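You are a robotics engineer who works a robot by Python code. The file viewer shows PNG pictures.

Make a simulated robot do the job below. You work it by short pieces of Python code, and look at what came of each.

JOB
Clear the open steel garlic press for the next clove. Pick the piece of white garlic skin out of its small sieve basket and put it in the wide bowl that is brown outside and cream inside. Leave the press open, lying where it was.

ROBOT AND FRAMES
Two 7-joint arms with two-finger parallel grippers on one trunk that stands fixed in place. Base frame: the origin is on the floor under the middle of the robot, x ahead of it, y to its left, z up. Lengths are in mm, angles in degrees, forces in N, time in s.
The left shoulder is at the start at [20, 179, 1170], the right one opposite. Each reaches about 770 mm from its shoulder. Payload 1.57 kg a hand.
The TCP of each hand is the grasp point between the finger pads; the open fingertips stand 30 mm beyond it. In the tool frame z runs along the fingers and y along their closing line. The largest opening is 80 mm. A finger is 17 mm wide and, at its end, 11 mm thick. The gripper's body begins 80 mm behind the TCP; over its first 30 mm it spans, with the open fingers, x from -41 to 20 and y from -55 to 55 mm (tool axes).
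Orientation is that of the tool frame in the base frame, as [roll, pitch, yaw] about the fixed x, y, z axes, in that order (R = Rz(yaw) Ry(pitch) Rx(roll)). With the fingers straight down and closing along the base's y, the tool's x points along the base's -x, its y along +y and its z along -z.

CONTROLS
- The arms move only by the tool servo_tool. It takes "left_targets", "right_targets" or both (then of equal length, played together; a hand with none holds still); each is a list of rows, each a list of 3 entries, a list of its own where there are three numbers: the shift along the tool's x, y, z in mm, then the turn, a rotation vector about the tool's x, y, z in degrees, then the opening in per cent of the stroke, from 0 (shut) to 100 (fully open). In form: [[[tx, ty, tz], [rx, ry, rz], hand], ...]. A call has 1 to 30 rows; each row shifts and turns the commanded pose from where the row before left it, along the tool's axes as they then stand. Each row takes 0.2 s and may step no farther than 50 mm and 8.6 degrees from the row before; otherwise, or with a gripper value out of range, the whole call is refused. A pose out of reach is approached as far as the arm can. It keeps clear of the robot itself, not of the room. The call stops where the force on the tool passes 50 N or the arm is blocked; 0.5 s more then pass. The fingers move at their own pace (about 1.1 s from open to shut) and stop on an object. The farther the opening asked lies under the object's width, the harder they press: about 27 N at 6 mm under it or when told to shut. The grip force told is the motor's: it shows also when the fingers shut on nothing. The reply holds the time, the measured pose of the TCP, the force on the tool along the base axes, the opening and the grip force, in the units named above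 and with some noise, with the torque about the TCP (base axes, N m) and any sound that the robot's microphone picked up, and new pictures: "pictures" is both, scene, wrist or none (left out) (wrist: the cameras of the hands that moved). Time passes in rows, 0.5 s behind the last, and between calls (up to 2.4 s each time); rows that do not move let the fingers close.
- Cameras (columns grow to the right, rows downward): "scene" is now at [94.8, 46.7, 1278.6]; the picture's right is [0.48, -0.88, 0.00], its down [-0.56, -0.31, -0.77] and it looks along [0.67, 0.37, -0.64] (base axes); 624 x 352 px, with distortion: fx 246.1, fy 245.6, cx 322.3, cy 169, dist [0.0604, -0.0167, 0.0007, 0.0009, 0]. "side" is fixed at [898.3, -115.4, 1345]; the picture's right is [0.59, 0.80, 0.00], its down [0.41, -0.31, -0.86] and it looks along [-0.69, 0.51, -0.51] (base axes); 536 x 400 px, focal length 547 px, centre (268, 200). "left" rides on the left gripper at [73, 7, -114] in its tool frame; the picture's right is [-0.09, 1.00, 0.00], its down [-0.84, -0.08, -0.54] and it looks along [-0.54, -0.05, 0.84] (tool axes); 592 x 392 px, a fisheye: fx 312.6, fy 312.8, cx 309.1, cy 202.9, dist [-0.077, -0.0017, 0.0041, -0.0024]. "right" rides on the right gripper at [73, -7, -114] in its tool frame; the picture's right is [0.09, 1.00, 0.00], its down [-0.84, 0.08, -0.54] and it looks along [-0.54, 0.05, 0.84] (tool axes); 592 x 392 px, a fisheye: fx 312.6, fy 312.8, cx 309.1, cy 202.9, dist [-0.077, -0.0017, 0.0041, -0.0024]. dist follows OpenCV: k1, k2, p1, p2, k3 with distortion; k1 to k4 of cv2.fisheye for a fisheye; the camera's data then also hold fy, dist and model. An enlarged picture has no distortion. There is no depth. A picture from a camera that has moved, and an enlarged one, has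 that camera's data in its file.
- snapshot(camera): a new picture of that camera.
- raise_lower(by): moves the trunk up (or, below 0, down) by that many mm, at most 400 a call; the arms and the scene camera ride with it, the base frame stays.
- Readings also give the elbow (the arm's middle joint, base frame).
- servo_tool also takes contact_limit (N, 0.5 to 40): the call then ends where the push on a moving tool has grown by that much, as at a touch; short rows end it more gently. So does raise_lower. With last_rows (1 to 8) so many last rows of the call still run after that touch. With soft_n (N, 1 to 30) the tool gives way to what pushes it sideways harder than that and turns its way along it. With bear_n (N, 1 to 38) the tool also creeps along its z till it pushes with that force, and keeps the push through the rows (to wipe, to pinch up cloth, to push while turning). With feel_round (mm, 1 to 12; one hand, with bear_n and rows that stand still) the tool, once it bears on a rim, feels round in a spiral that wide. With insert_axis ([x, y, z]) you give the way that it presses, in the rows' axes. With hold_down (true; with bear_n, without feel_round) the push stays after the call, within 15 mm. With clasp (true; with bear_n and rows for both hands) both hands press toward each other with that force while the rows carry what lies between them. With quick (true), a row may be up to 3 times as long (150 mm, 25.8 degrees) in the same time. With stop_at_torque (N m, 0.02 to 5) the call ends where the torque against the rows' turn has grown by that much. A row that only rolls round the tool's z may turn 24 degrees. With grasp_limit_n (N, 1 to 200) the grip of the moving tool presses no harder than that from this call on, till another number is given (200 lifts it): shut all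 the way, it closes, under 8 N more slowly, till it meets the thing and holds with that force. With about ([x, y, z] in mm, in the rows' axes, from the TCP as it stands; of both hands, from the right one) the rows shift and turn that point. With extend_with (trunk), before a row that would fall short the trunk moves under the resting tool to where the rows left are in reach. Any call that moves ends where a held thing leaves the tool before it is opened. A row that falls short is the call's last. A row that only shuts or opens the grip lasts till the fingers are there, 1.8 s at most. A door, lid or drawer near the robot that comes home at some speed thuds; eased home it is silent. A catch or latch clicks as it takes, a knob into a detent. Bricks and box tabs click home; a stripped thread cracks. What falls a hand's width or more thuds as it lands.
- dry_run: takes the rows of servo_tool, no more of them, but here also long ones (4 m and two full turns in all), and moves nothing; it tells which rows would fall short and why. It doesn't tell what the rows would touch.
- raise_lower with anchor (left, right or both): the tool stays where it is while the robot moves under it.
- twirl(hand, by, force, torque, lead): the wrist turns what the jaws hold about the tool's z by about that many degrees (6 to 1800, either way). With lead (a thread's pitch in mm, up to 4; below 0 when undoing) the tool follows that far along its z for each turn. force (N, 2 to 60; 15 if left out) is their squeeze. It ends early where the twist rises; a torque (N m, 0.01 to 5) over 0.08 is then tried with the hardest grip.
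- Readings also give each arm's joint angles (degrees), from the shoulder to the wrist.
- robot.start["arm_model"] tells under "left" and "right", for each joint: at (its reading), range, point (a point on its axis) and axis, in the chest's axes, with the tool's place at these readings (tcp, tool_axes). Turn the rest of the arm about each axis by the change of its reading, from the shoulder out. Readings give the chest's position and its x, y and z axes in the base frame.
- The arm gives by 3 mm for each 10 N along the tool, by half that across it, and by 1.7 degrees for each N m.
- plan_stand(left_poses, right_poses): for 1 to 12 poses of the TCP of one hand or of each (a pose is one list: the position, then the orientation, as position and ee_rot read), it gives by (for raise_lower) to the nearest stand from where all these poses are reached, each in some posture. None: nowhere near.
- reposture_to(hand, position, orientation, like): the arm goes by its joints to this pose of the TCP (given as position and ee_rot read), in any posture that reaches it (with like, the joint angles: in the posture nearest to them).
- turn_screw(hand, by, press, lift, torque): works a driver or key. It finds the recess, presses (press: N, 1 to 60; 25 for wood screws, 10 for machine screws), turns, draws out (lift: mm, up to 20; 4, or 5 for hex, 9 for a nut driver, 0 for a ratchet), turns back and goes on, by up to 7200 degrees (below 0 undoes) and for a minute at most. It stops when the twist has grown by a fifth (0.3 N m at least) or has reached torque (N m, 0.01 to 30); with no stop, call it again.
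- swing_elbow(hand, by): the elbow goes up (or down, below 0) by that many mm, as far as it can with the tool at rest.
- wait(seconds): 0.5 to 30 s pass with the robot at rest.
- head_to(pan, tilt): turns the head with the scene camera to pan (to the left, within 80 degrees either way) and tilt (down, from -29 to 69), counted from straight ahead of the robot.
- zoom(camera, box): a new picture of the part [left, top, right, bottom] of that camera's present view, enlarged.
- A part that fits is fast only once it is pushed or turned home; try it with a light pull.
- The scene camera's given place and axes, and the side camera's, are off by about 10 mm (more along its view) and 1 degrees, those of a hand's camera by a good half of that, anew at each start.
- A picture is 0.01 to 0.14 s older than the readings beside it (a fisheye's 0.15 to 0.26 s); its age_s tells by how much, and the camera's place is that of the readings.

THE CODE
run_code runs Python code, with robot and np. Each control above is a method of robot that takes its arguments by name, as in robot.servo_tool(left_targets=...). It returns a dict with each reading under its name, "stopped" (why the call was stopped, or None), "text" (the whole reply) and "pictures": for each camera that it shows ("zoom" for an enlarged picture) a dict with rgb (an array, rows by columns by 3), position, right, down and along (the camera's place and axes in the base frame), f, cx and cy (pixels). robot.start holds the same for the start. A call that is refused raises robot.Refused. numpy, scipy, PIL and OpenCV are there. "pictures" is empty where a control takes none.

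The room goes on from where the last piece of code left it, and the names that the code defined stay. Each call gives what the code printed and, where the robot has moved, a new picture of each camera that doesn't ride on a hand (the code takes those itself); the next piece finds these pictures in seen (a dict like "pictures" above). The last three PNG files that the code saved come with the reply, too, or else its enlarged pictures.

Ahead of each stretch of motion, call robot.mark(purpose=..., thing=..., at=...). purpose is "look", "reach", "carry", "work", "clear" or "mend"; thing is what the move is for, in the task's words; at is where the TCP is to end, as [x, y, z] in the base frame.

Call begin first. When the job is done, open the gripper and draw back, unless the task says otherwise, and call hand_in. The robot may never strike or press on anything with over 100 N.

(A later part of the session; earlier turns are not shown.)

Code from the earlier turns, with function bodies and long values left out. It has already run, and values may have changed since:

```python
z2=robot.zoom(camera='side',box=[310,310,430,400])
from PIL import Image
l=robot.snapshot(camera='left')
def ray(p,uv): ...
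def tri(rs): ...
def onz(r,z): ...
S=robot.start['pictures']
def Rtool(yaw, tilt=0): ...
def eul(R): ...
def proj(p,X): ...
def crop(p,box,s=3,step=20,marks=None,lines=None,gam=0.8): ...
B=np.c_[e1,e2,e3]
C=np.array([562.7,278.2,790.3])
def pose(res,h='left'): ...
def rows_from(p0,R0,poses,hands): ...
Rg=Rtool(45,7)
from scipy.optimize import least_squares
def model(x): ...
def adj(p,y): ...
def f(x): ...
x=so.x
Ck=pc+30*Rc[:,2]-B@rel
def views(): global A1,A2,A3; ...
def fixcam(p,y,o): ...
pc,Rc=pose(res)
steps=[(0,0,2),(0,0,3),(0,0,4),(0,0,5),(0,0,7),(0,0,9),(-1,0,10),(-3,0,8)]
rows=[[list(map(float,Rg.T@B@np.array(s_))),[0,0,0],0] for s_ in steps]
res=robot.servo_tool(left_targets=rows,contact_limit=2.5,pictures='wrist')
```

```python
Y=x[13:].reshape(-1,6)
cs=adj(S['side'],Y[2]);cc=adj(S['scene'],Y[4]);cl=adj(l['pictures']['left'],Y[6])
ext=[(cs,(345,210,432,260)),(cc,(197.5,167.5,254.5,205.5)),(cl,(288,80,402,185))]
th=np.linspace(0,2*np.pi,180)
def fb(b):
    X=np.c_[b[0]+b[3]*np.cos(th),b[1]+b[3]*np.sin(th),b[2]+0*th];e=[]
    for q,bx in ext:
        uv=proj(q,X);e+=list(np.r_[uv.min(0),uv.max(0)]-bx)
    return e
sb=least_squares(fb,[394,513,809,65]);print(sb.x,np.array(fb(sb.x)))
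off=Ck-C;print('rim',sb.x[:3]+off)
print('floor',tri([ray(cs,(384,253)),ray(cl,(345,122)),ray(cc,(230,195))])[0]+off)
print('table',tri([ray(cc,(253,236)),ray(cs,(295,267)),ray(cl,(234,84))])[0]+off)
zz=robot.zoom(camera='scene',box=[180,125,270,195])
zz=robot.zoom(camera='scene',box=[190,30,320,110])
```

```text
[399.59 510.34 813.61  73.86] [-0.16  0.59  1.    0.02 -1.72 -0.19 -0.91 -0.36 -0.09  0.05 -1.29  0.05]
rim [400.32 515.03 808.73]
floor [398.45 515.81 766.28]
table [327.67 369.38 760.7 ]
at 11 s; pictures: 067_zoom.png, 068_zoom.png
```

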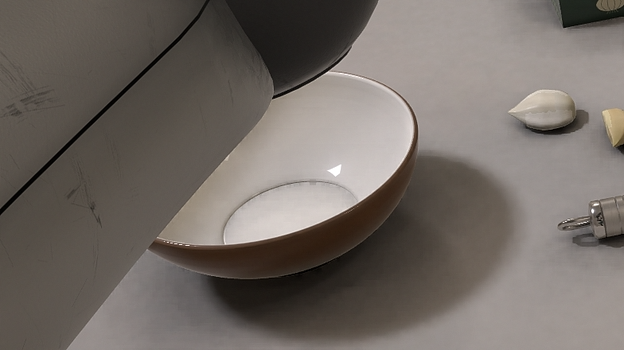

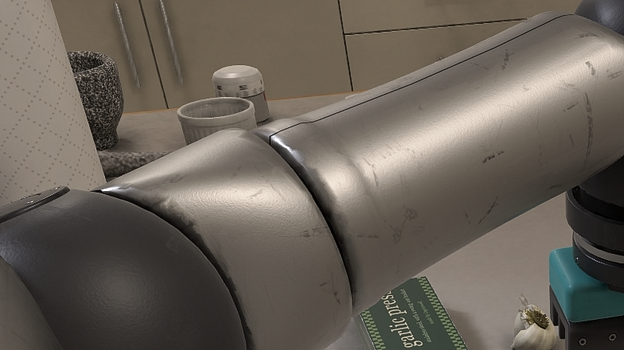

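```python
pc,Rc=pose(res)
t0=pc+30*Rg[:,2];t3=np.array([401,516,777.])
t1=t0+[-50,70,25];t2=np.array([401,516,895.])
n=16
ss=[(1-np.cos(np.pi*(i+1)/n))/2 for i in range(n)]
tp=[(1-s)**3*t0+3*s*(1-s)**2*t1+3*s*s*(1-s)*t2+s**3*t3 for s in ss]
print([(round(np.linalg.norm(t[:2]-t3[:2])),round(t[2])) for t in tp])
rows=rows_from(pc,Rg,[(t-30*Rg[:,2],Rg) for t in tp],[0]*n)
print(max(np.linalg.norm(r_[0]) for r_ in rows))
d=robot.dry_run(left_targets=rows);print(d['text'])
clear=min(t[2] for t in tp if 50<np.linalg.norm(t[:2]-t3[:2])<110)
if 'every row' in d['text'] and clear>828:
    robot.mark(purpose='carry',thing='piece of white garlic skin',at=[float(v) for v in t3-30*Rg[:,2]])
    res=robot.servo_tool(left_targets=rows,pictures='wrist')
    print(res['stopped'],res['left_position'],res['left_ee_rot'],res['left_force'],res['left_gripper_width'],res['left_grip_force'])
    A1=robot.zoom(camera='left',box=[190,60,410,240])['pictures']['zoom']
    A2=robot.zoom(camera='side',box=[335,195,445,280])['pictures']['zoom']
```

```text
[(276, 827), (268, 829), (255, 832), (235, 837), (209, 843), (177, 849), (143, 854), (107, 855), (74, 852), (46, 845), (25, 834), (11, 819), (4, 803), (1, 790), (0, 780), (0, 777)]
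35.4637702619778
every row is in reach
None [398.6, 512.0, 807.5] [-179.8, 7.0, -135.1] [0.4, 0.4, 0.3] 5.0 8.4
at 15 s; pictures: scene, side, 071_zoom.png, 072_zoom.png
```

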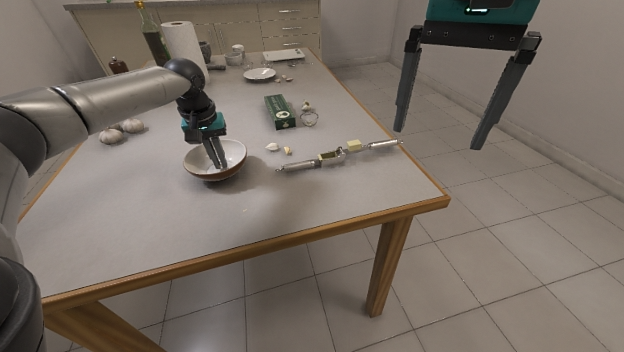

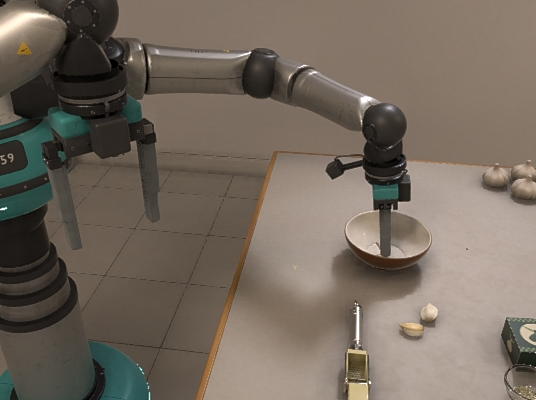

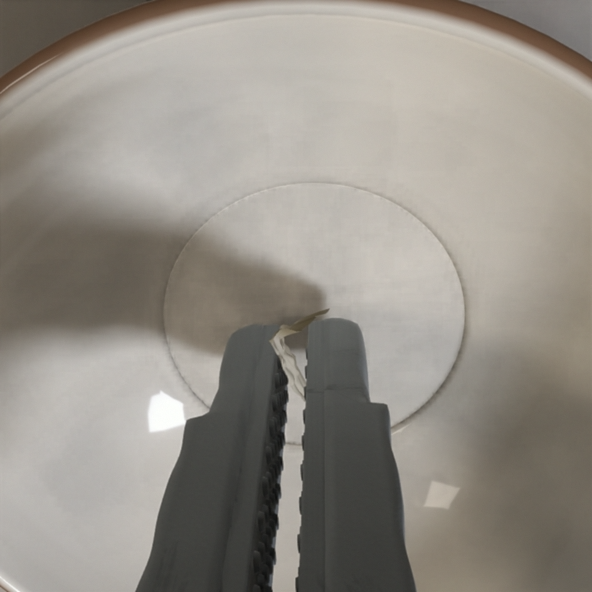

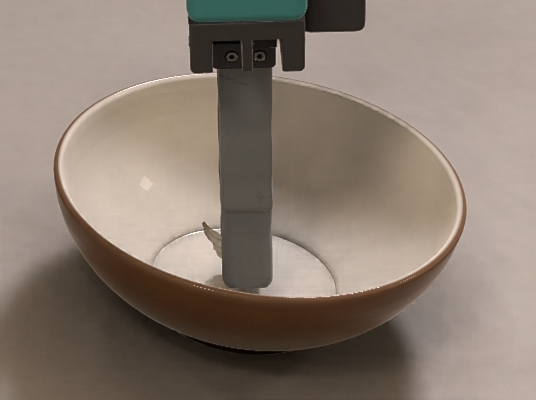

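```python
qa=adj(A1,Y[0]);qb=adj(A2,Y[2])
def ff(b):
    X=np.c_[b[0]+b[3]*np.cos(th),b[1]+b[3]*np.sin(th),b[2]+0*th]
    u=proj(qa,X);v=proj(qb,X)
    return np.r_[np.r_[u.min(0),u.max(0)]-(164,182,466,445),np.r_[v.min(0),v.max(0)[0]]-(153,227,337)]
sf=least_squares(ff,[399,510,770,28]);fl=sf.x[:3]+off;print(fl,sf.x[3],ff(sf.x))
pc,Rc=pose(res);gap=(pc+30*Rc[:,2])[2]-fl[2];dz=float(np.clip(gap-7,0,8));print(gap,dz)
rows=[[list(map(float,Rg.T@np.array([0,0,-dz/2]))),[0,0,0],0]]*2
res=robot.servo_tool(left_targets=rows,contact_limit=2.5)
print(res['stopped'],res['left_position'],res['left_force'],res['left_gripper_width'])
robot.mark(purpose='clear',thing='piece of white garlic skin',at=[370,490,930])
res=robot.servo_tool(left_targets=[[[0,0,0],[0,0,0],35]])
print(res['stopped'],res['left_position'],res['left_force'],res['left_gripper_width'])
A1=robot.zoom(camera='left',box=[190,60,410,240])['pictures']['zoom']
A2=robot.zoom(camera='side',box=[335,195,445,280])['pictures']['zoom']
```

```text
[399.3  516.69 766.08] 33.888304488771105 [ 0.55 -2.72 -3.12 -3.7   3.95 -6.6   5.16]
11.640320653670983 4.640320653670983
None [397.9, 512.5, 801.8] [0.8, 0.0, 0.1] 5.0
None [398.0, 512.4, 801.6] [-0.1, 0.5, -0.8] 27.6
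at 17 s; pictures: scene, side, 076_zoom.png, 077_zoom.png
```

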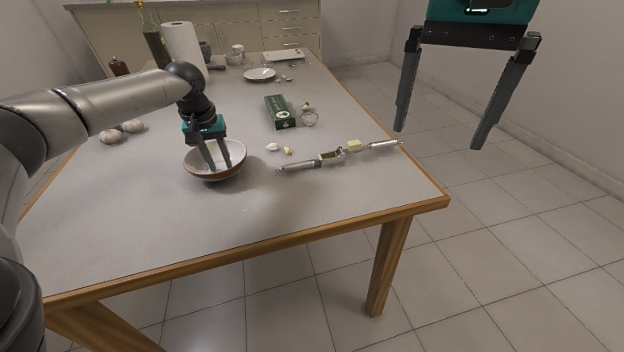

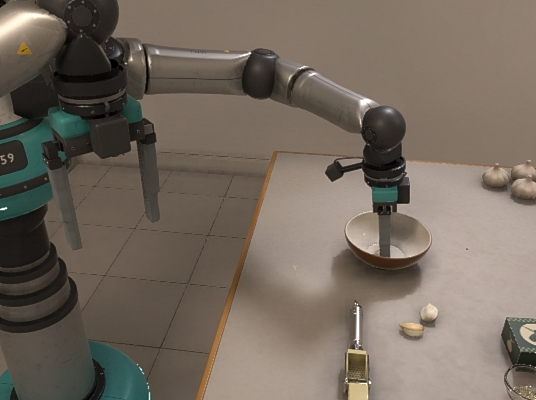

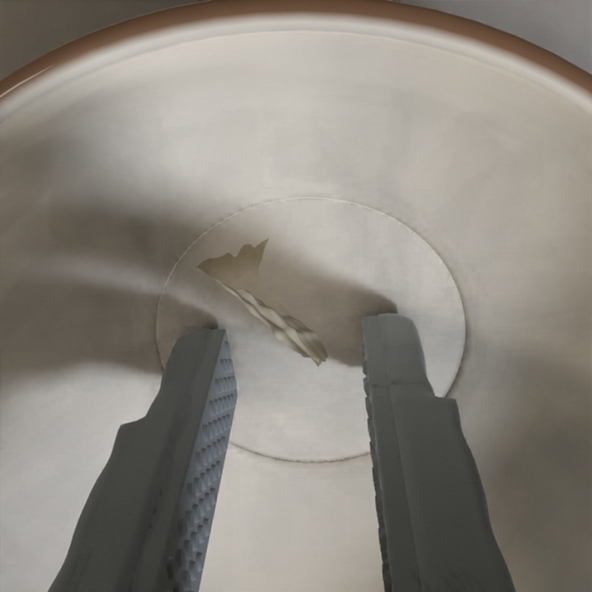

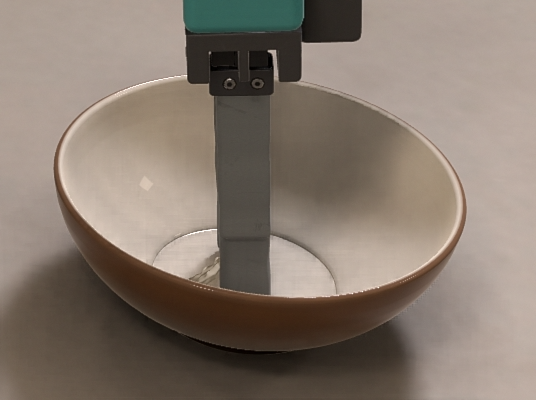

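```python
pc,Rc=pose(res);pe=np.array([370,490,930.]);pm=pc+[0,0,80]
n=8;ss=[(1-np.cos(np.pi*(i+1)/n))/2 for i in range(n)]
rows=rows_from(pc,Rg,[((1-s)**2*pc+2*s*(1-s)*pm+s*s*pe,Rg) for s in ss],[35,35,45,60,80,100,100,100])
d=robot.dry_run(left_targets=rows);print(d['text'])
robot.mark(purpose='clear',thing='wide brown bowl with the garlic skin',at=[370,490,930])
res=robot.servo_tool(left_targets=rows)
print(res['text'])
A1=robot.zoom(camera='left',box=[220,30,390,170])['pictures']['zoom']
A2=robot.zoom(camera='side',box=[310,310,430,400])['pictures']['zoom']
A3=robot.zoom(camera='scene',box=[170,95,420,215])['pictures']['zoom']
Image.fromarray(A1['rgb']).save('a.png')
Image.fromarray(np.hstack([z2['pictures']['zoom']['rgb'],A2['rgb']])).save('b.png')
Image.fromarray(A3['rgb']).save('c.png')
```

```text
every row is in reach
time: 18.6
left_position: [369.3, 490.2, 930.9]
left_ee_rot: [-179.9, 6.8, -135.0]
left_force: [-0.4, 0.5, -0.6]
left_ft_torque: [0.0, 0.02, -0.02]
left_gripper_width: 80.0
left_grip_force: 0.1
left_joint angles: [74.2, 80.7, -57.6, 86.1, 81.0, -101.9, 47.8]
left_elbow: [92.9, 463.4, 1064.4]
right_position: [397.1, 46.3, 1035.8]
right_ee_rot: [180.0, 0.0, 180.0]
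right_force: [-0.2, -0.3, 0.3]
right_ft_torque: [0.0, -0.03, 0.02]
right_gripper_width: 79.7
right_grip_force: 0.1
right_joint angles: [99.6, 5.3, -67.1, 76.9, 94.5, -115.1, 74.5]
right_elbow: [306.7, -180.5, 1128.8]
left joints allow a turn about the tool's z of: [220.0, -120.0]
trunk travel left (down, up): [-124.0, 446.0]
chest position: [0.1, -0.4, 1070.2]
chest axes: [[1.0, 0.0, 0.0], [0.0, 1.0, 0.0], [0.0, 0.0, 1.0]]
head pan, tilt: [28.8, 39.8]
at 19 s; pictures: scene, side, a.png, b.png, c.png
```

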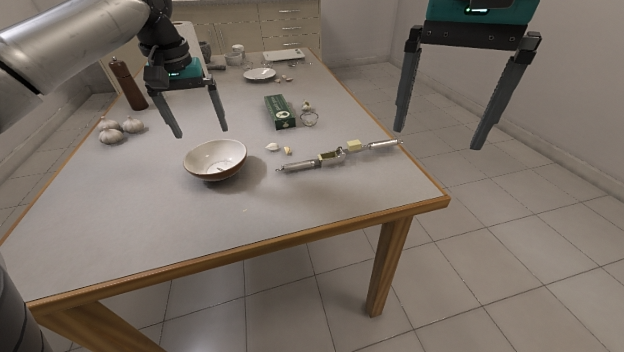

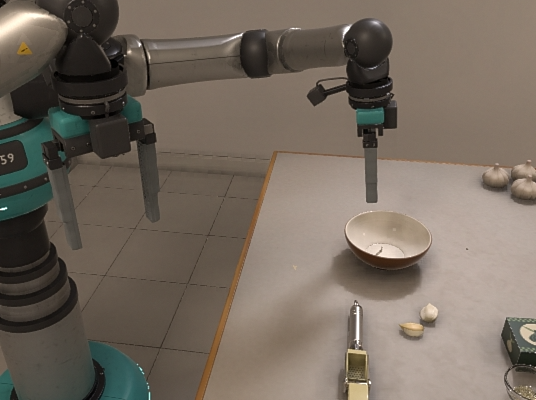

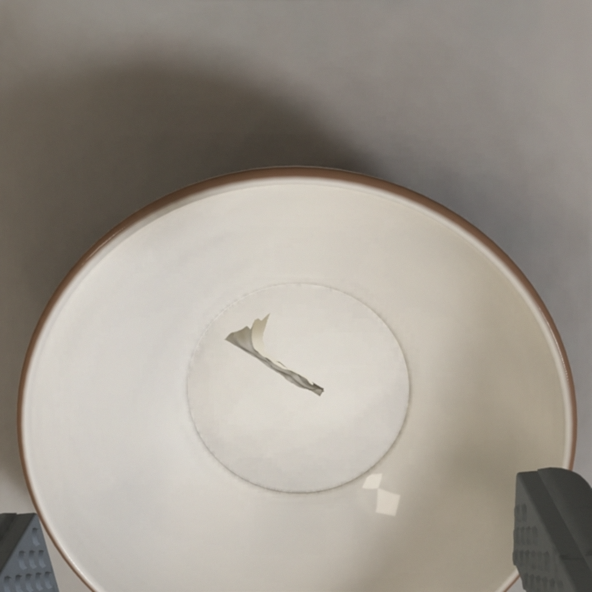

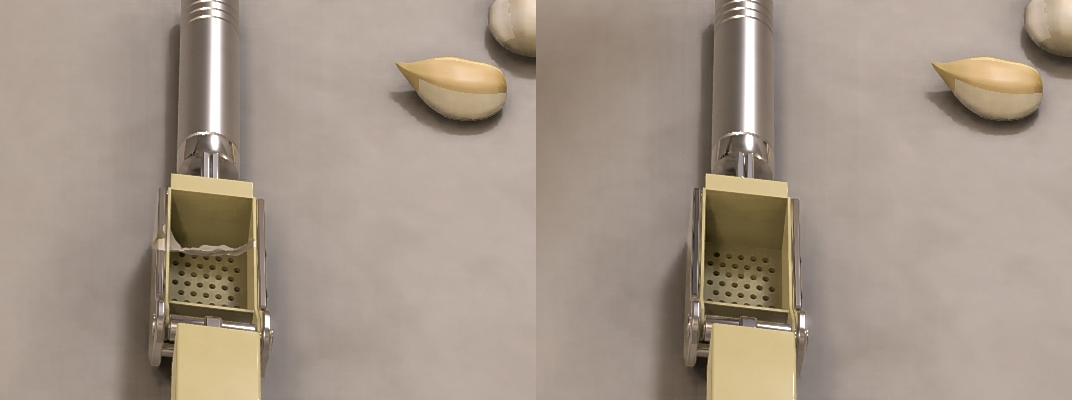

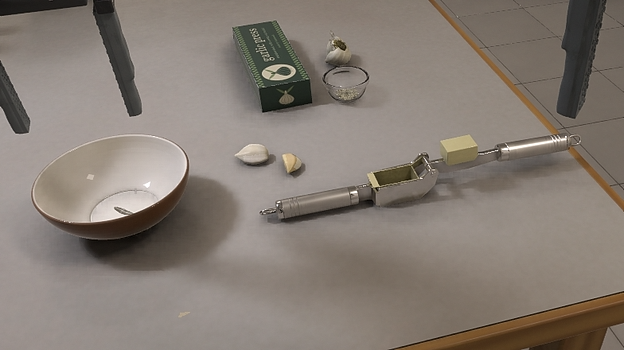

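Request:
hand_in()

```text
Handed in.
```

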